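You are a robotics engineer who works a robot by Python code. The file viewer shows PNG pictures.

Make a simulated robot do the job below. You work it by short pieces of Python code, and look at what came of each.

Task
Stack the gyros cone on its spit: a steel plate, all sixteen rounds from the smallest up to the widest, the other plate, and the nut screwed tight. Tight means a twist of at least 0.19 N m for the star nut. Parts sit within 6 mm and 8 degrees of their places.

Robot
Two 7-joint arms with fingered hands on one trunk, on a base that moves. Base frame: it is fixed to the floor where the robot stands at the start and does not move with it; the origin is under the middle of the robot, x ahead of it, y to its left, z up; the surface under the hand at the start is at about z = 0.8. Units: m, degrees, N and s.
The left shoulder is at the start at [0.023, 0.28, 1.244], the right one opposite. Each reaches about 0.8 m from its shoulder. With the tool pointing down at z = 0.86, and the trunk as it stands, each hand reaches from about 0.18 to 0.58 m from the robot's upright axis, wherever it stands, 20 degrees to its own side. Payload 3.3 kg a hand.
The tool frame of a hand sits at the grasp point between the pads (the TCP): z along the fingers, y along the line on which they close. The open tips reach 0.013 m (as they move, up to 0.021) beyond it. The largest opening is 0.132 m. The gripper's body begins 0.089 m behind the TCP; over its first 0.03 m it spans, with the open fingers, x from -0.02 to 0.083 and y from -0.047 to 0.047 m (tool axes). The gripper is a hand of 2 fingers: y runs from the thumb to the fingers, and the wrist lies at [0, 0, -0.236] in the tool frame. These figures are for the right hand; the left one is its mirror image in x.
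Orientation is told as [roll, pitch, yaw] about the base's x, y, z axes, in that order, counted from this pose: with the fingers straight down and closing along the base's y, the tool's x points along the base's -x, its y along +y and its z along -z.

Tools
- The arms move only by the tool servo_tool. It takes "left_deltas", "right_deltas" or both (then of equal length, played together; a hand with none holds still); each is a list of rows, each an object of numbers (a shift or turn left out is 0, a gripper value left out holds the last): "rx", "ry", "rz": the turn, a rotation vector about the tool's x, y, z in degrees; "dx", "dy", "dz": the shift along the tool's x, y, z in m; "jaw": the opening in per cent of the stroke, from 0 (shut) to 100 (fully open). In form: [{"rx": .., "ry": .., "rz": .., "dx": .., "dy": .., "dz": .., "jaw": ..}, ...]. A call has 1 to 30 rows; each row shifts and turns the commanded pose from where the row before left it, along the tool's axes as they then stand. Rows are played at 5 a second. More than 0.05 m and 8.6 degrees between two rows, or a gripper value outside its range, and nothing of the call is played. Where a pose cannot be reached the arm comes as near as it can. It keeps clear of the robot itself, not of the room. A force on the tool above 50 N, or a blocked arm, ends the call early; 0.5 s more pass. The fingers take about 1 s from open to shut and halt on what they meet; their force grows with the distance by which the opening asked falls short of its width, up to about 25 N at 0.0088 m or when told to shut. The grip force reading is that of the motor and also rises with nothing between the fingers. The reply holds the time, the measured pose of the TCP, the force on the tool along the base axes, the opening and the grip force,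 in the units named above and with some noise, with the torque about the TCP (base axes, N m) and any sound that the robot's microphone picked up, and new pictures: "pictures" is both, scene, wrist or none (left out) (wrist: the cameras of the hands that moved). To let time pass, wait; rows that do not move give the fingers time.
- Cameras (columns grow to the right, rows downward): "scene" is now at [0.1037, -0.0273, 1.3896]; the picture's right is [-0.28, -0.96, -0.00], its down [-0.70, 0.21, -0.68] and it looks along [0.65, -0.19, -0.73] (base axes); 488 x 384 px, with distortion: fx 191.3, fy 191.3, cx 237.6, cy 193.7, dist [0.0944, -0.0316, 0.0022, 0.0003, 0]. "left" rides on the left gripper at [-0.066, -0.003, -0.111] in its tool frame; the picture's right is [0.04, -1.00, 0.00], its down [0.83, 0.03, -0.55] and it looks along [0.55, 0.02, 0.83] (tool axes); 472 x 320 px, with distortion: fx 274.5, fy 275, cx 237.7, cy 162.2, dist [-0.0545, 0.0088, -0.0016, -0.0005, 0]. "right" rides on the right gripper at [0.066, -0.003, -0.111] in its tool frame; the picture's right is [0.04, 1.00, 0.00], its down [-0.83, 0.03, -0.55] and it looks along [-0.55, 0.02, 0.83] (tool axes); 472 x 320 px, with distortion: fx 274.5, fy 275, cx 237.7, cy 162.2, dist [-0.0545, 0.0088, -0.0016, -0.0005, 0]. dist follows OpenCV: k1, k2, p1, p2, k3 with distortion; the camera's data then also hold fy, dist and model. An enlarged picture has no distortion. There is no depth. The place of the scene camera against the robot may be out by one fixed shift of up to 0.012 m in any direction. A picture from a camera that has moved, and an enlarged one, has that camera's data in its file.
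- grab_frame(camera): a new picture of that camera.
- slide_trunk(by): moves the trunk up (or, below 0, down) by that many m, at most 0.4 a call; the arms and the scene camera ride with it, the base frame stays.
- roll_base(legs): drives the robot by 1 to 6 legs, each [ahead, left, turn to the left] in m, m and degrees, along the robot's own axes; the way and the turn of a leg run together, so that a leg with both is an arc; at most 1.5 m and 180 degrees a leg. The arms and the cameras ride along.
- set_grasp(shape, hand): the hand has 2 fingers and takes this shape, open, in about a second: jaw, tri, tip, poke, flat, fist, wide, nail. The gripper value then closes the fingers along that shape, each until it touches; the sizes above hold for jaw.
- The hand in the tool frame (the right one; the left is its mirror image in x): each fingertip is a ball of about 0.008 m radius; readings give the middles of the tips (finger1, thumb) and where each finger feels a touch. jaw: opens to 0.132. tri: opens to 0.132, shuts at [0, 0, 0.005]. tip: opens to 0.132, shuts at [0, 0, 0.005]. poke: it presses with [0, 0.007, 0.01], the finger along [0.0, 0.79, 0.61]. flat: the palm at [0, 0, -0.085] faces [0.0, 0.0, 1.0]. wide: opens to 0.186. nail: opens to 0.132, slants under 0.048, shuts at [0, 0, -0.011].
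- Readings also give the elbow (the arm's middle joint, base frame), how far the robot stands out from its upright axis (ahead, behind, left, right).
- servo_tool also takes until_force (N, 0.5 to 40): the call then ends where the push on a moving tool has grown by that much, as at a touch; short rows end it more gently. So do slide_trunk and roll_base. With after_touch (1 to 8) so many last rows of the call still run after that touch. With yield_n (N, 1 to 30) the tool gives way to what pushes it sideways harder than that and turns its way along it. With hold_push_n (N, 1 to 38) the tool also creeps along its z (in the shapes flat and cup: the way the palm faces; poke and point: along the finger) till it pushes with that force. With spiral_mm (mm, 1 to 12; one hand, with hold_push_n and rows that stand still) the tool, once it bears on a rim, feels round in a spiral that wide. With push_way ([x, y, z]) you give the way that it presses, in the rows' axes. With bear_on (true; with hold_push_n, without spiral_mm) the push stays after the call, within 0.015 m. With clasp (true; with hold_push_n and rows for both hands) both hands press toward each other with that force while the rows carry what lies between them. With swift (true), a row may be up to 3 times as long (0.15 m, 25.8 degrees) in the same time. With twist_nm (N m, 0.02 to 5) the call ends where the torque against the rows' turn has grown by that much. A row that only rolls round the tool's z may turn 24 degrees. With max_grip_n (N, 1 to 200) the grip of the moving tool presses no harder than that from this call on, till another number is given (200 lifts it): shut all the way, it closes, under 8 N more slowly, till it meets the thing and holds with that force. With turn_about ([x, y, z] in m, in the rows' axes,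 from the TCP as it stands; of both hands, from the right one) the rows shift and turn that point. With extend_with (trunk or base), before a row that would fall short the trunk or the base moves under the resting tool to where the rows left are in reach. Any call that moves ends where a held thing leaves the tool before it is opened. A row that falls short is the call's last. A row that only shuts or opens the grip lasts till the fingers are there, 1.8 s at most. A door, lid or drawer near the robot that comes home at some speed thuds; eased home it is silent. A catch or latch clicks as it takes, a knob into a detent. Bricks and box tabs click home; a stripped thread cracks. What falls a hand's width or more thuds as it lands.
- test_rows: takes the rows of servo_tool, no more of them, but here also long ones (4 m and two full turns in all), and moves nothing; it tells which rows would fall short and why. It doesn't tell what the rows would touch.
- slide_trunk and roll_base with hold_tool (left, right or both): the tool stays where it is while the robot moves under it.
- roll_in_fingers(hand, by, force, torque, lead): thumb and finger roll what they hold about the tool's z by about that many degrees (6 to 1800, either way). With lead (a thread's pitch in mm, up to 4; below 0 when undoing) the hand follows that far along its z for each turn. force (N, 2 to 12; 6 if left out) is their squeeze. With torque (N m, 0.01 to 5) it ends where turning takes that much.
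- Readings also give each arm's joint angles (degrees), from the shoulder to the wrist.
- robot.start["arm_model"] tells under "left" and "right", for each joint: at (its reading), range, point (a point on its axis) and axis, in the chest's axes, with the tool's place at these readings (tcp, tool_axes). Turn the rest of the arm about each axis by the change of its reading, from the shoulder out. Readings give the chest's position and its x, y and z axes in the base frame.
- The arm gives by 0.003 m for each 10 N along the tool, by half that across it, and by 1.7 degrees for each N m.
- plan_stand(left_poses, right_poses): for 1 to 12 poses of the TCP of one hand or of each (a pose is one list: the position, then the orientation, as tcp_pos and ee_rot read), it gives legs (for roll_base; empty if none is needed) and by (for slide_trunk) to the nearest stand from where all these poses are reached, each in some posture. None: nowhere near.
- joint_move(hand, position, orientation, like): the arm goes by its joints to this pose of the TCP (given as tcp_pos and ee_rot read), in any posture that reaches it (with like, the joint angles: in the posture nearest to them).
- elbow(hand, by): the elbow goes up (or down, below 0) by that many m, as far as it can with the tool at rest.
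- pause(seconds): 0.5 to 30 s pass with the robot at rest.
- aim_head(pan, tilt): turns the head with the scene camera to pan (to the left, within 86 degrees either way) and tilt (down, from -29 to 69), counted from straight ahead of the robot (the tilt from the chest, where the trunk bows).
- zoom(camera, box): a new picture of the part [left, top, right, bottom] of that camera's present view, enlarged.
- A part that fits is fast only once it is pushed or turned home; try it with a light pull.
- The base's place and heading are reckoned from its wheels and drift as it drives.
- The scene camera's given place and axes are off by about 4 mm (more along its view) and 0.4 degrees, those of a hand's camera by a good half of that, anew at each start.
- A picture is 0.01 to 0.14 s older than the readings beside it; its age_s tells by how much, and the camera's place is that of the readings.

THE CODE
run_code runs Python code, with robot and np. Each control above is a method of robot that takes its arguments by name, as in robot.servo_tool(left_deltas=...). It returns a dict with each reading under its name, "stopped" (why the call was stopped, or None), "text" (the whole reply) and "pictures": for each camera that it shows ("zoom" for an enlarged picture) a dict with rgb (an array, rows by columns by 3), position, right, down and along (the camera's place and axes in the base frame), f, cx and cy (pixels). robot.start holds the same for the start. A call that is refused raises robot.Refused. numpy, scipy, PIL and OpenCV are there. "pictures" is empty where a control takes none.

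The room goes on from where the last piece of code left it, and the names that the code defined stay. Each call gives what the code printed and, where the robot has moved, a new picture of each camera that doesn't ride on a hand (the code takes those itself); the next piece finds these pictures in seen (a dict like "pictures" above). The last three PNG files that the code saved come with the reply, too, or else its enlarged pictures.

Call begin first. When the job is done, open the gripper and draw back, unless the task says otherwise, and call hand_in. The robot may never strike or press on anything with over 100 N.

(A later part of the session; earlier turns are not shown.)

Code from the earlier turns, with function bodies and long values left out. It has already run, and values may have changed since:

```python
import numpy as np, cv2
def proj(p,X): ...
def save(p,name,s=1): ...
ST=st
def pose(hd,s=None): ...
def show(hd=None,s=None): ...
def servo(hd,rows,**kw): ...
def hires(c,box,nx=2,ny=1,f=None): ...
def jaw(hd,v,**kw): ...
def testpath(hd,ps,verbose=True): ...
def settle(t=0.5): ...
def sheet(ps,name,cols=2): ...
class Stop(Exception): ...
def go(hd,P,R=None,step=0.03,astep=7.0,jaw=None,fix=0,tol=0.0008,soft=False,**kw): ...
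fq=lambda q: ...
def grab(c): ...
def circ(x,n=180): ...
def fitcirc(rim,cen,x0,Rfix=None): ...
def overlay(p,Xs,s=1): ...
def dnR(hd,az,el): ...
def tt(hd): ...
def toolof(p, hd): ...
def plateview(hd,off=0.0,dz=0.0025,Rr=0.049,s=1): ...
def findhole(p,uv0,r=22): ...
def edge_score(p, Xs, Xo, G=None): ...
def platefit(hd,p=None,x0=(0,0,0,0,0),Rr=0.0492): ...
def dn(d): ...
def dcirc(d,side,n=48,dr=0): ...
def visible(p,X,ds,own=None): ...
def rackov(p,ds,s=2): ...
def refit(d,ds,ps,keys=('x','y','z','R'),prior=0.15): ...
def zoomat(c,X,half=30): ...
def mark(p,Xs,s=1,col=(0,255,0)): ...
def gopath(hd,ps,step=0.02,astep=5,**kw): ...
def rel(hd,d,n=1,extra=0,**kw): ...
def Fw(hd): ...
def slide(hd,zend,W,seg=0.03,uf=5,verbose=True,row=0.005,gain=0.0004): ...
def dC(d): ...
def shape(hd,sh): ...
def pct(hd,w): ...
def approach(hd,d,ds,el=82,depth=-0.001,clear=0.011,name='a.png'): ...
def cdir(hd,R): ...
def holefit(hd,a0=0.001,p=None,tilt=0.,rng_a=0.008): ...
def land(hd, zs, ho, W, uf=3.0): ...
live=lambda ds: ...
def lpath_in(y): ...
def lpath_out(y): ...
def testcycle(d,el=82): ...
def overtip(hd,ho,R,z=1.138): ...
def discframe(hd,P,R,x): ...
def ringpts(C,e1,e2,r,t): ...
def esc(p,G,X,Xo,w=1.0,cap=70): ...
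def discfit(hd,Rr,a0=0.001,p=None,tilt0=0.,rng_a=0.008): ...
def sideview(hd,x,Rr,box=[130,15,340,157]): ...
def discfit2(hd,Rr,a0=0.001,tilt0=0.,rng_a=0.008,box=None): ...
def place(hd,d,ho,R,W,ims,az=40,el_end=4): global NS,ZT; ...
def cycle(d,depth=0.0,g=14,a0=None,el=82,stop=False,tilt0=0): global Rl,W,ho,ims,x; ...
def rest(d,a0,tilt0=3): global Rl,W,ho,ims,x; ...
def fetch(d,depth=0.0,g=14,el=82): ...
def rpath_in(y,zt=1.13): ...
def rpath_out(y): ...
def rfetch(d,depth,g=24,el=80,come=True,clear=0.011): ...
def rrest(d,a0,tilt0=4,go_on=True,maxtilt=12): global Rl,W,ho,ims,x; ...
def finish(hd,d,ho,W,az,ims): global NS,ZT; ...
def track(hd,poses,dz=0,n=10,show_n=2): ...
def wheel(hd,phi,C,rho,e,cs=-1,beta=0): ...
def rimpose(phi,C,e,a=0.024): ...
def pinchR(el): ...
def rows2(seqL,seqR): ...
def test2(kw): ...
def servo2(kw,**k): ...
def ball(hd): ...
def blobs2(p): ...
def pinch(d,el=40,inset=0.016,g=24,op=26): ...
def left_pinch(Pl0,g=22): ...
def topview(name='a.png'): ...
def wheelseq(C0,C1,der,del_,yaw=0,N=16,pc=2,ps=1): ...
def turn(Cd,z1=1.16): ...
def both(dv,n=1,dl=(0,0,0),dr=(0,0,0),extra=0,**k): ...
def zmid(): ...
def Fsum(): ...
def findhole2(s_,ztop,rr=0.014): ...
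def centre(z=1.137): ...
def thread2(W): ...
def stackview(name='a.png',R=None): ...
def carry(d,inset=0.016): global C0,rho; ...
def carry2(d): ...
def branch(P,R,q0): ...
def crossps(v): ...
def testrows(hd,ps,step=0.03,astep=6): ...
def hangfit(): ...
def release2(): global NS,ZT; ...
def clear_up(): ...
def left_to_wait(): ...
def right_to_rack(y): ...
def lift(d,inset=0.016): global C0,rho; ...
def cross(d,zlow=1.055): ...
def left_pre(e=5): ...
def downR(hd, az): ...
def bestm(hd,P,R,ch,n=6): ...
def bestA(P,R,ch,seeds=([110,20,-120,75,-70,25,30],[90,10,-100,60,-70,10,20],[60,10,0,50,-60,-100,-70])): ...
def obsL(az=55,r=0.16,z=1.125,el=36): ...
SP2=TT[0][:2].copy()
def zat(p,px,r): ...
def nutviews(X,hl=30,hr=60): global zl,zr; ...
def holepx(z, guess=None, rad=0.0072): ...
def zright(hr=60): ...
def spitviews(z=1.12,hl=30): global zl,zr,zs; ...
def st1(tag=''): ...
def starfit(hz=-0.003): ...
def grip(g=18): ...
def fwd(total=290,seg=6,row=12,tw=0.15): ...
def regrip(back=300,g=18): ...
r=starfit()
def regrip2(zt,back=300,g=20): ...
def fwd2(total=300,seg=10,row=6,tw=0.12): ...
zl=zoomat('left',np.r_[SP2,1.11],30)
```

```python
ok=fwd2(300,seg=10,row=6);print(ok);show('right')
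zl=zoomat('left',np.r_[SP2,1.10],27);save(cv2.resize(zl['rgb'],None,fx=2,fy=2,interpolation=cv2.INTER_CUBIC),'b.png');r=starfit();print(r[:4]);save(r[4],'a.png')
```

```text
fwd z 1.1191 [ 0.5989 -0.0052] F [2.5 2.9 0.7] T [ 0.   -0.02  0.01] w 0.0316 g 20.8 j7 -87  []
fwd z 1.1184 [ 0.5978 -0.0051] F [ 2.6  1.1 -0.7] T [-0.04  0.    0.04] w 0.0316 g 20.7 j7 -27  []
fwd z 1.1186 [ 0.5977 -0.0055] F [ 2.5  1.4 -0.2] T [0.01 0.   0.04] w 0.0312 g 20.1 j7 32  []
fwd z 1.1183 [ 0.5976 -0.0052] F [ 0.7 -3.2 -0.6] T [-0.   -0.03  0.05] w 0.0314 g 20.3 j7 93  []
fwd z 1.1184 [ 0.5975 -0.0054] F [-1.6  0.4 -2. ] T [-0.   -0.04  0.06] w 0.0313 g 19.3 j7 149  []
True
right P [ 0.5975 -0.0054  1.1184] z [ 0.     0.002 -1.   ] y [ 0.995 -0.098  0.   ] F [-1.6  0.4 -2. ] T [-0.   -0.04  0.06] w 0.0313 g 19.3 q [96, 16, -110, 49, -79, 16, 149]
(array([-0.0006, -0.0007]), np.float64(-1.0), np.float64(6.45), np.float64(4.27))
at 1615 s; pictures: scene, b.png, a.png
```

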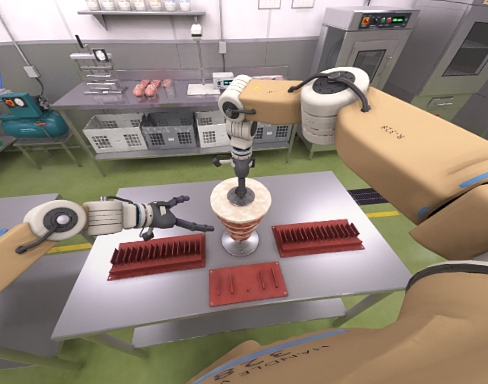

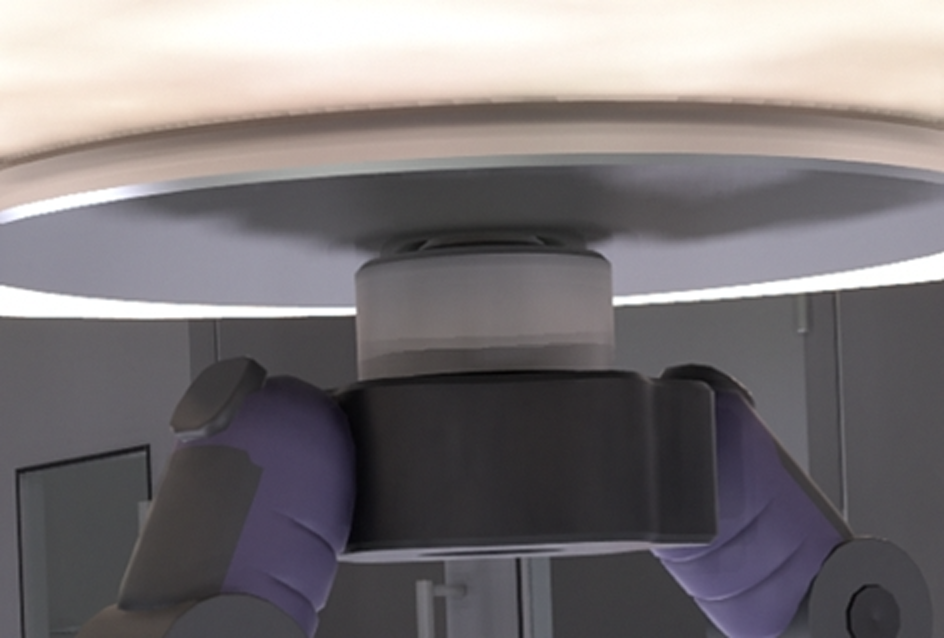

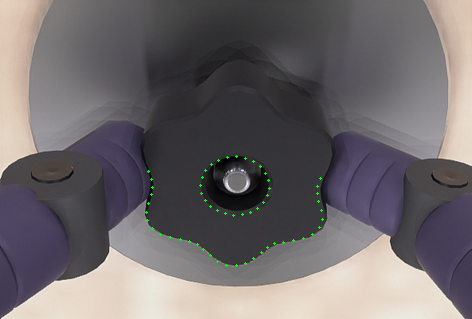

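```python
regrip2(1.118,g=24)
ok=fwd2(300,seg=10,row=4,tw=0.10);print(ok);show('right')
zl=zoomat('left',np.r_[SP2,1.10],27);save(cv2.resize(zl['rgb'],None,fx=2,fy=2,interpolation=cv2.INTER_CUBIC),'b.png');r=starfit();print(r[:4]);save(r[4],'a.png')
```

```text
back z 1.1160 [ 0.599 -0.005] F [0.2 0.5 0.8] T [-0.    0.02  0.  ] w 0.0531 g 0.0 j7 -139  []
1.1162999999999998 (array([-0.0017, -0.0007]), np.float64(-1.0), np.float64(6.45), np.float64(4.16))
grip z 1.1176 [ 0.5976 -0.0057] F [-0.3 -0.2  0.7] T [-0.01  0.02  0.03] w 0.0321 g 24.1 j7 -140  []
  t 1626.2 w 0.0321 g 24.1 tips [[-0.1, 23.2, 5.1], [-0.2, -23.0, 3.9]] touch [[0.3, 19.2, 3.9], [0.0, -17.6, 4.4]]
fwd z 1.1173 [ 0.5977 -0.0054] F [ 2.5  0.4 -0.5] T [0.   0.   0.03] w 0.0322 g 24.3 j7 -106  []
fwd z 1.1174 [ 0.5981 -0.0057] F [ 0.6  1.2 -0.5] T [0.01 0.01 0.12] w 0.0321 g 24.1 j7 -70  []
fwd z 1.1172 [ 0.5979 -0.0057] F [ 0.3 -1.2  0.7] T [-0.08  0.03  0.1 ] w 0.0321 g 23.8 j7 -56 stopped in row 4 (right hand): the torque grew by the amount asked; the commanded pose is now the measured one []
False
right P [ 0.5979 -0.0057  1.1172] z [-0.002 -0.001 -1.   ] y [-0.911 -0.412  0.002] F [ 0.3 -1.2  0.7] T [-0.08  0.03  0.1 ] w 0.0321 g 23.8 q [99, 16, -119, 53, -73, 23, -56]
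STOPPED stopped in row 4 (right hand): the torque grew by the amount asked; the commanded pose is now the measured one
(array([-0.001 , -0.0005]), np.float64(-1.0), np.float64(8.32), np.float64(5.38))
at 1632 s; pictures: scene, c.png, b.png, a.png
```

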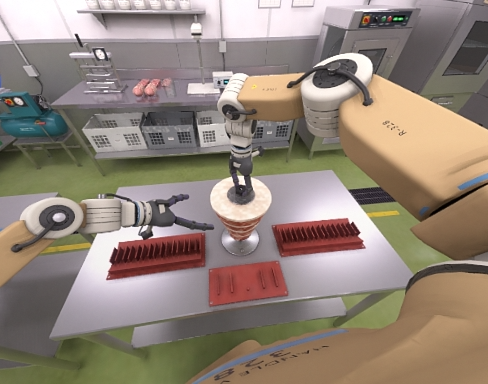

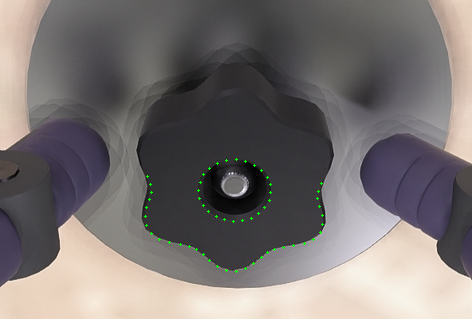

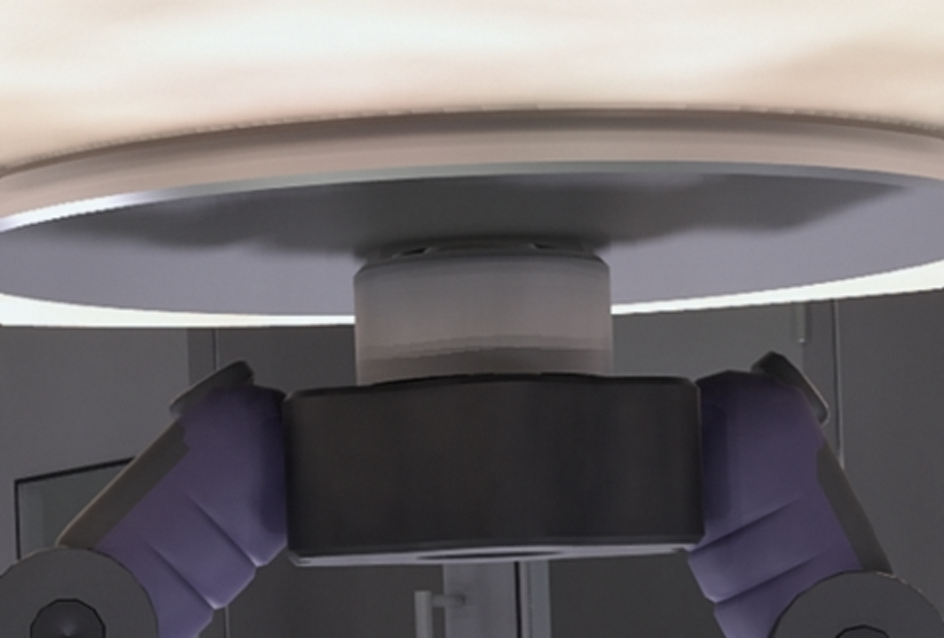

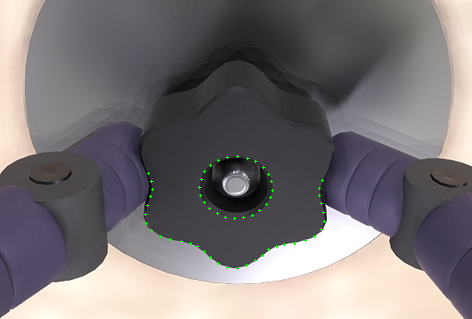

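```python
def Tz(n=5):
    v=[ST['right_ft_torque'][2]]
    for _ in range(n-1): servo('right',[{}]);v.append(ST['right_ft_torque'][2])
    return v
def yaw():
    R=pose('right')[1];return np.degrees(np.arctan2(R[1,0],R[0,0]))
y0=yaw();log=[]
for k in range(10):
    servo('right',[dict(rz=1.5,dz=0.00175*1.5/360)]*2);v=Tz(5);r=starfit()
    print(k,'turn %.1f'%(-((yaw()-y0+180)%360-180)),np.round(v,2),'mean %.3f'%np.mean(v),'slip',r[1],Fw('right').round(1),ST['right_gripper_width'],[l for l in ST['text'].split('\n') if any(k_ in l.lower() for k_ in('sound','click','crack'))])
    if np.mean(v)>0.26: break
zl=zoomat('left',np.r_[SP2,1.10],27);save(cv2.resize(zl['rgb'],None,fx=2,fy=2,interpolation=cv2.INTER_CUBIC),'b.png');save(r[4],'a.png')
```

```text
0 turn 2.7 [0.27 0.26 0.26 0.3  0.31] mean 0.280 slip -3.0 [ 2.9  1.  -0.5] 0.0321 []
at 1634 s; pictures: scene, b.png, a.png
```

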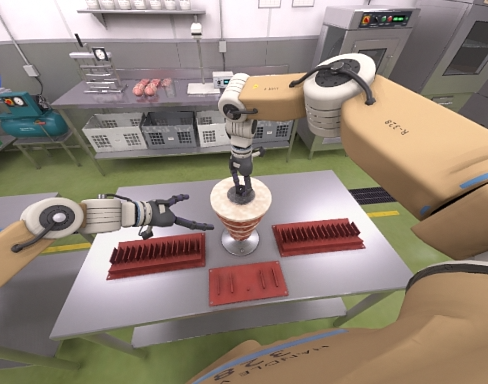

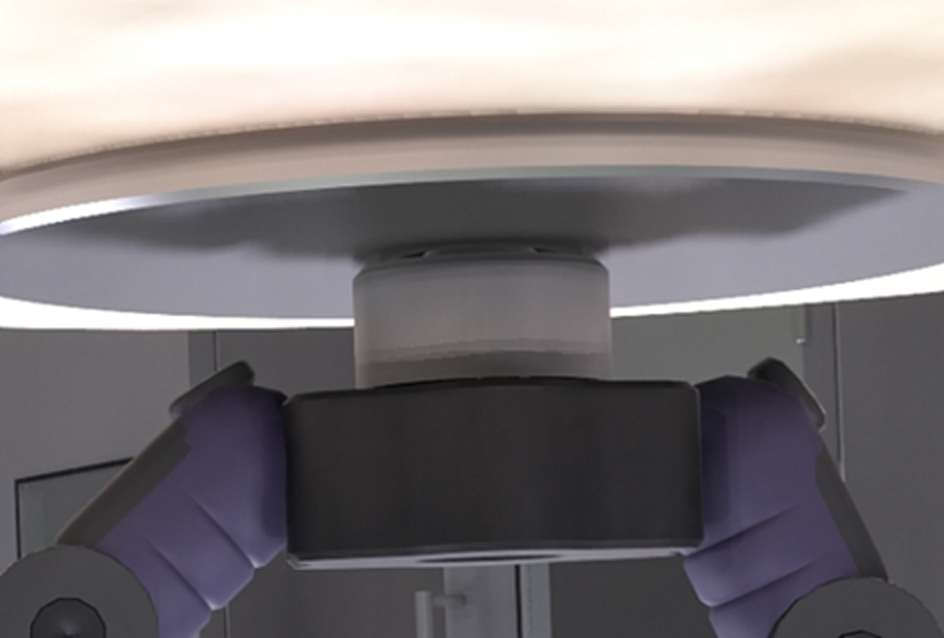

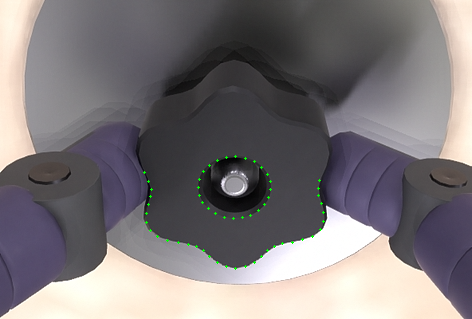

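```python
def nutang():
    r=starfit();return -((yaw()-y0+180)%360-180)+r[1]
def sview(): return zoomat('scene',np.r_[SP2,1.115],10)
a0=nutang();s0=sview();print('loaded',a0,np.mean(Tz(6)))
servo('right',[dict(rz=-1.0)]*2);print('relaxed',nutang(),np.mean(Tz(6)));s1=sview()
for k in range(4):
    servo('right',[dict(rz=1.0)]);v=Tz(6);print(k,'nut %.1f'%nutang(),'hand %.1f'%(-((yaw()-y0+180)%360-180)),'T %.3f'%np.mean(v),[l for l in ST['text'].split('\n') if any(k_ in l.lower() for k_ in('sound','click','crack'))])
    if np.mean(v)>0.29: break
s2=sview();sheet([s0,s1,s2],'a.png',cols=3)
```

```text
loaded -0.30000000000001137 0.2933333333333334
relaxed -0.19999999999998863 0.08833333333333333
0 nut -0.1 hand 1.9 T 0.203 []
1 nut -0.3 hand 2.7 T 0.297 []
at 1642 s; pictures: scene, a.png
```

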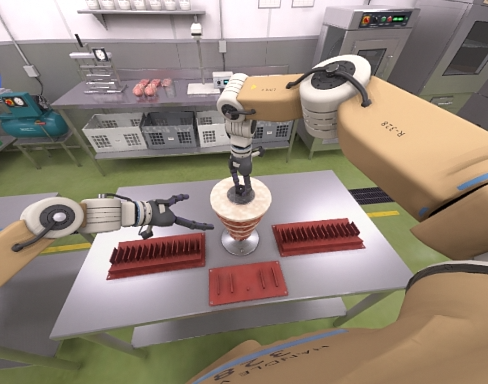

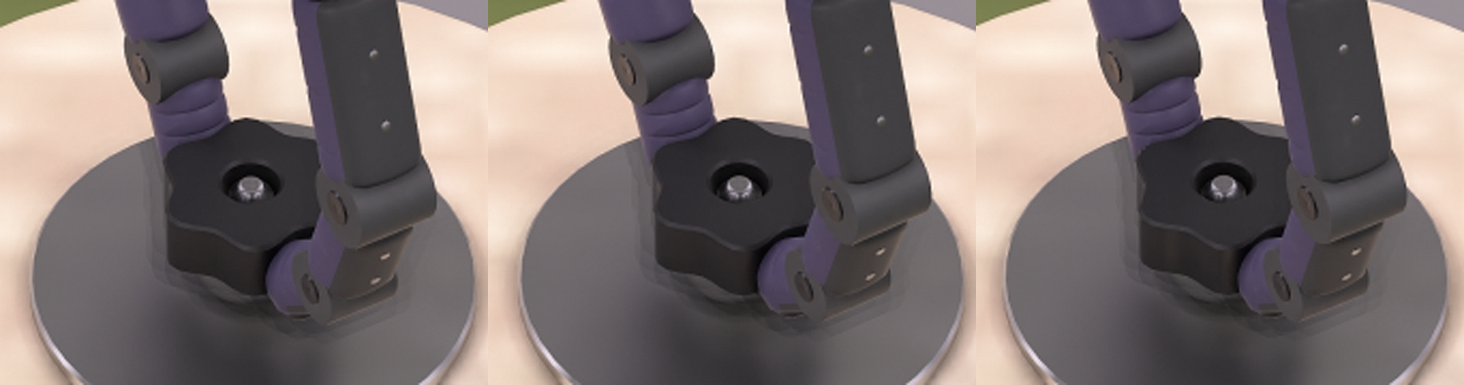

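```python
servo('right',[dict(rz=-1.3)]*2);print(np.mean(Tz(4)))
servo('right',[dict(jaw=45),{},{}],max_grip_n=200);print(nutang());st1('open')
rel('right',[0,0,0.05],n=4);P,R=pose('right')
ps=[([0.54,-0.10,1.19],R),([0.45,-0.22,1.17],R)];print(testpath('right',ps,False));gopath('right',ps,step=0.03);show()
s3=sview();save(cv2.resize(s3['rgb'],None,fx=2,fy=2,interpolation=cv2.INTER_CUBIC),'a.png')
zl=zoomat('left',np.r_[SP2,1.10],27);save(cv2.resize(zl['rgb'][::-1,::-1],None,fx=2,fy=2,interpolation=cv2.INTER_CUBIC),'b.png')
```

```text
0.0375
0.6999999999999886
open z 1.1178 [ 0.598  -0.0048] F [-0.4  0.  -0.3] T [ 0.02 -0.01  0.  ] w 0.0592 g 0.1 j7 -55  []
every row is in reach
left P [0.5148 0.1422 1.1239] z [ 0.413 -0.717 -0.562] y [-0.867 -0.498 -0.003] F [-0.7  0.1  0.2] T [ 0.01 -0.01  0.02] w 0.1312 g 0.1 q [64, 5, -71, 60, -44, 4, -41]
right P [ 0.447  -0.2221  1.173 ] z [ 0.008  0.003 -1.   ] y [-0.916 -0.4   -0.009] F [-0.2  1.1  0.8] T [-0.02  0.03  0.02] w 0.0592 g 0.1 q [130, 70, -128, 124, -83, 11, -43]
at 1649 s; pictures: scene, a.png, b.png
```

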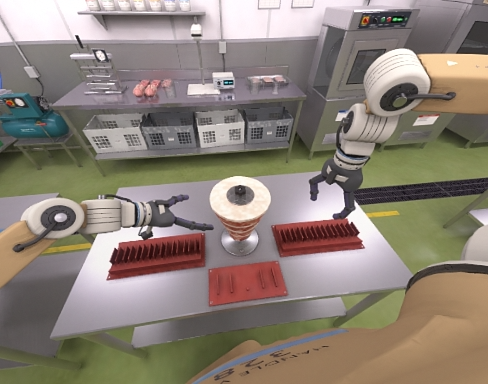

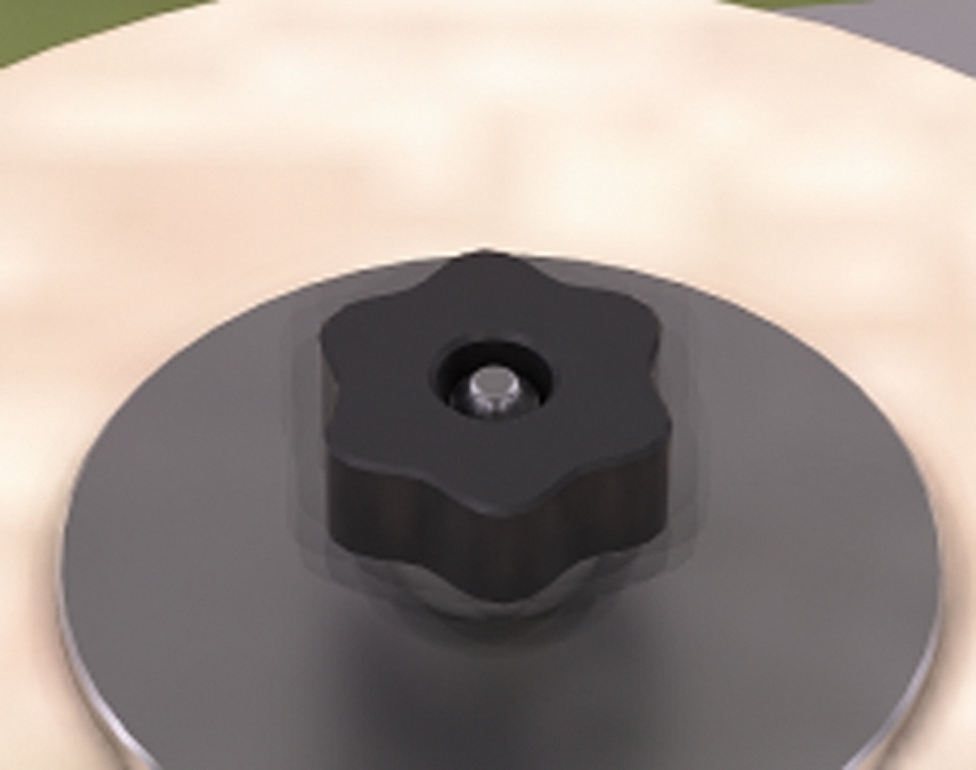

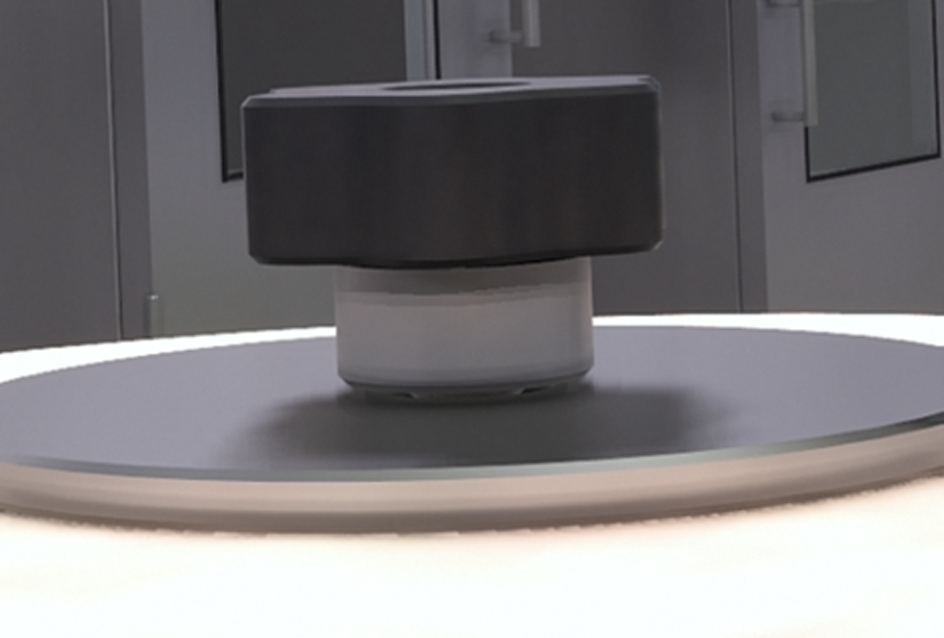

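```python
o_=obsL(az=60,r=0.18,z=1.09,el=33);go('left',*o_,step=0.015,until_force=4)
zl=zoomat('left',np.r_[SP2,1.098],27);print(zl['position']);save(cv2.resize(zl['rgb'][::-1,::-1],None,fx=2,fy=2,interpolation=cv2.INTER_CUBIC),'b.png')
go('left',*obsL(az=55,r=0.25,z=1.06,el=36));go('left',*obsL(az=55,r=0.25,z=0.975,el=34),step=0.02,until_force=5);show('left')
p=grab('left');uv=proj(p,[np.r_[SP2,0.985]])[0];print(uv)
hh=hires('left',[uv[0]-100,max(0,uv[1]-125),uv[0]+100,min(320,uv[1]+125)],nx=1,ny=2);save(hh['rgb'][::-1,::-1].copy(),'a.png');print(hh['rgb'].shape)
```

```text
[0.4456 0.2617 1.0955]
left P [0.456  0.2039 0.9778] z [ 0.479 -0.672 -0.565] y [-0.818 -0.576 -0.008] F [0.2 0.6 0. ] T [-0.08 -0.01  0.  ] w 0.1312 g 0.0 q [46, 14, -75, 60, -29, 6, -54]
[239.4736 166.401 ]
(602, 471, 3)
at 1655 s; pictures: scene, b.png, a.png
```

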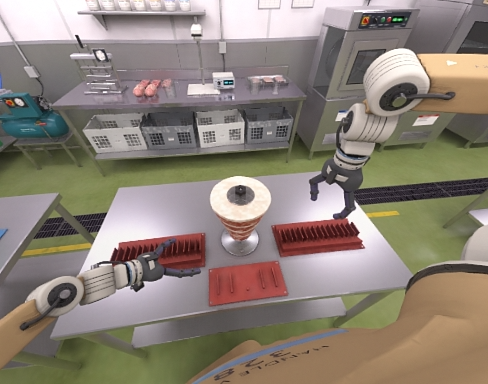

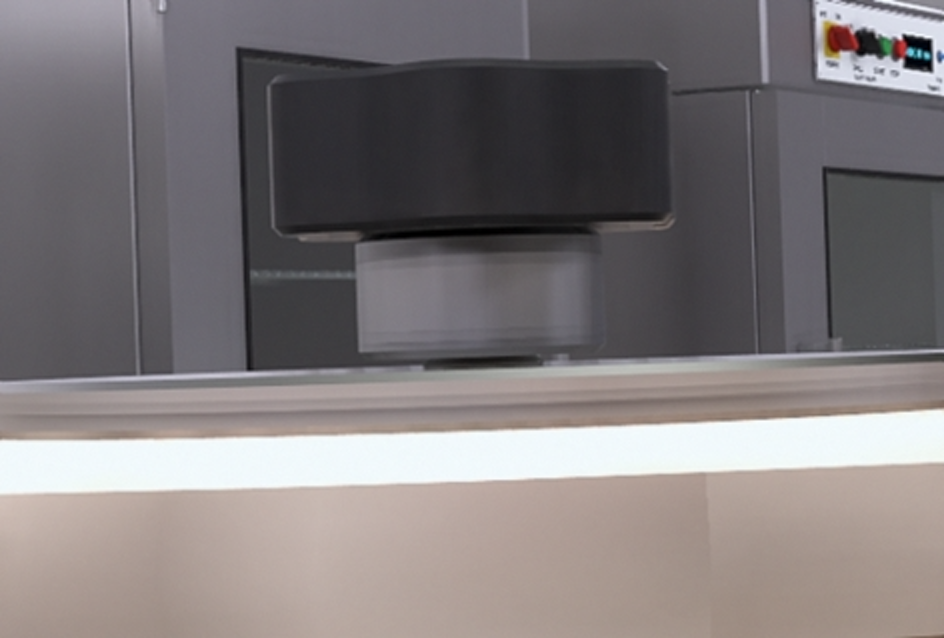

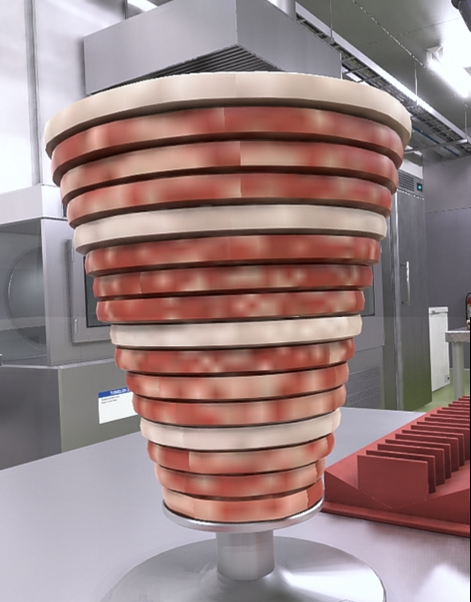

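```python
P,R=pose('left');go('left',P+[-0.06,0.08,0.08],R)
P,R=pose('right');print(testpath('right',[(P+[-0.02,-0.05,0.0],R)],False))
try: go('right',P+[-0.02,-0.05,0.0],R)
except Stop as e: print(e)
jaw('right',100,max_grip_n=200);settle(3.0);show()
s4=sview();s5=zoomat('scene',[0.55,0,0.92],95);sheet([s3,s4],'b.png');save(cv2.resize(s5['rgb'],None,fx=2,fy=2,interpolation=cv2.INTER_CUBIC),'a.png')
```

```text
right hand would fall short: row 1 (row 1: joint 3, 5 at its end (1 is at the shoulder); short by 0.011 m and 0.0 degrees; another posture of the arm reaches the last pose; with extend_with the robot looks for a place from which the rows are in reach)
right P [ 0.4327 -0.2597  1.1716] z [ 0.005  0.    -1.   ] y [-0.916 -0.4   -0.005] F [0.2 0.6 0.4] T [ 0.01  0.02 -0.03] w 0.0592 g 0.1 q [146, 77, -143, 124, -85, 9, -51]
OFF right 0.0121 0.0
left P [0.3955 0.2824 1.0563] z [ 0.476 -0.677 -0.561] y [-0.818 -0.575 -0.001] F [-0.7  0.3 -0.8] T [ 0.    0.05 -0.02] w 0.1312 g 0.1 q [45, 38, -68, 92, -37, 2, -45]
right P [ 0.4324 -0.26    1.1719] z [ 0.005  0.    -1.   ] y [-0.916 -0.4   -0.005] F [ 0.   0.3 -0.6] T [-0.02  0.03 -0.01] w 0.1317 g 0.2 q [146, 77, -143, 124, -85, 9, -51]
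at 1663 s; pictures: scene, b.png, a.png
```

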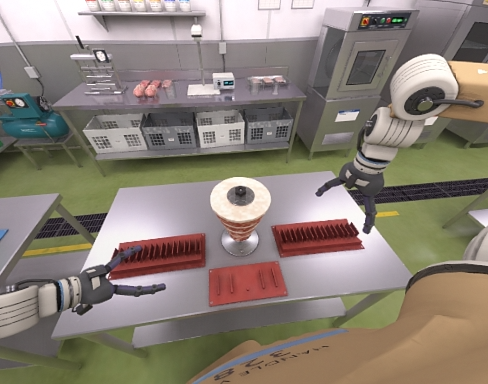

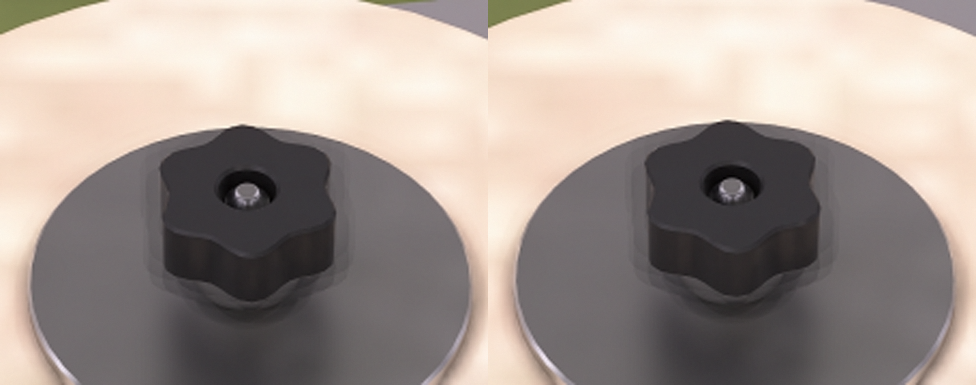

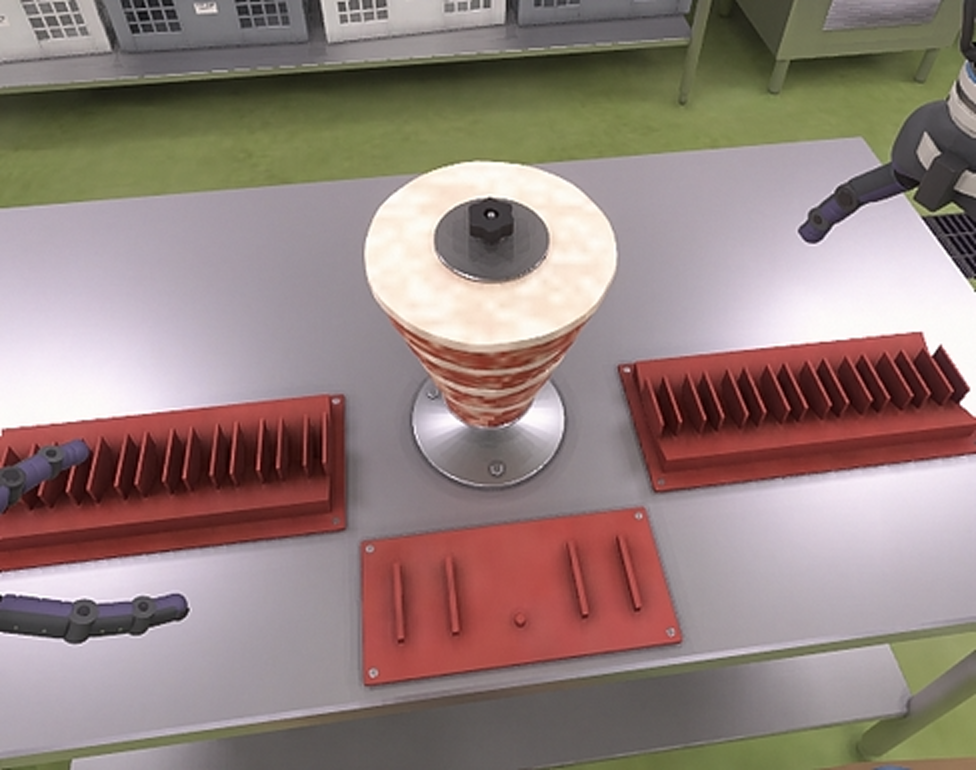

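Request:
hand_in()

```text
Handed in.
```

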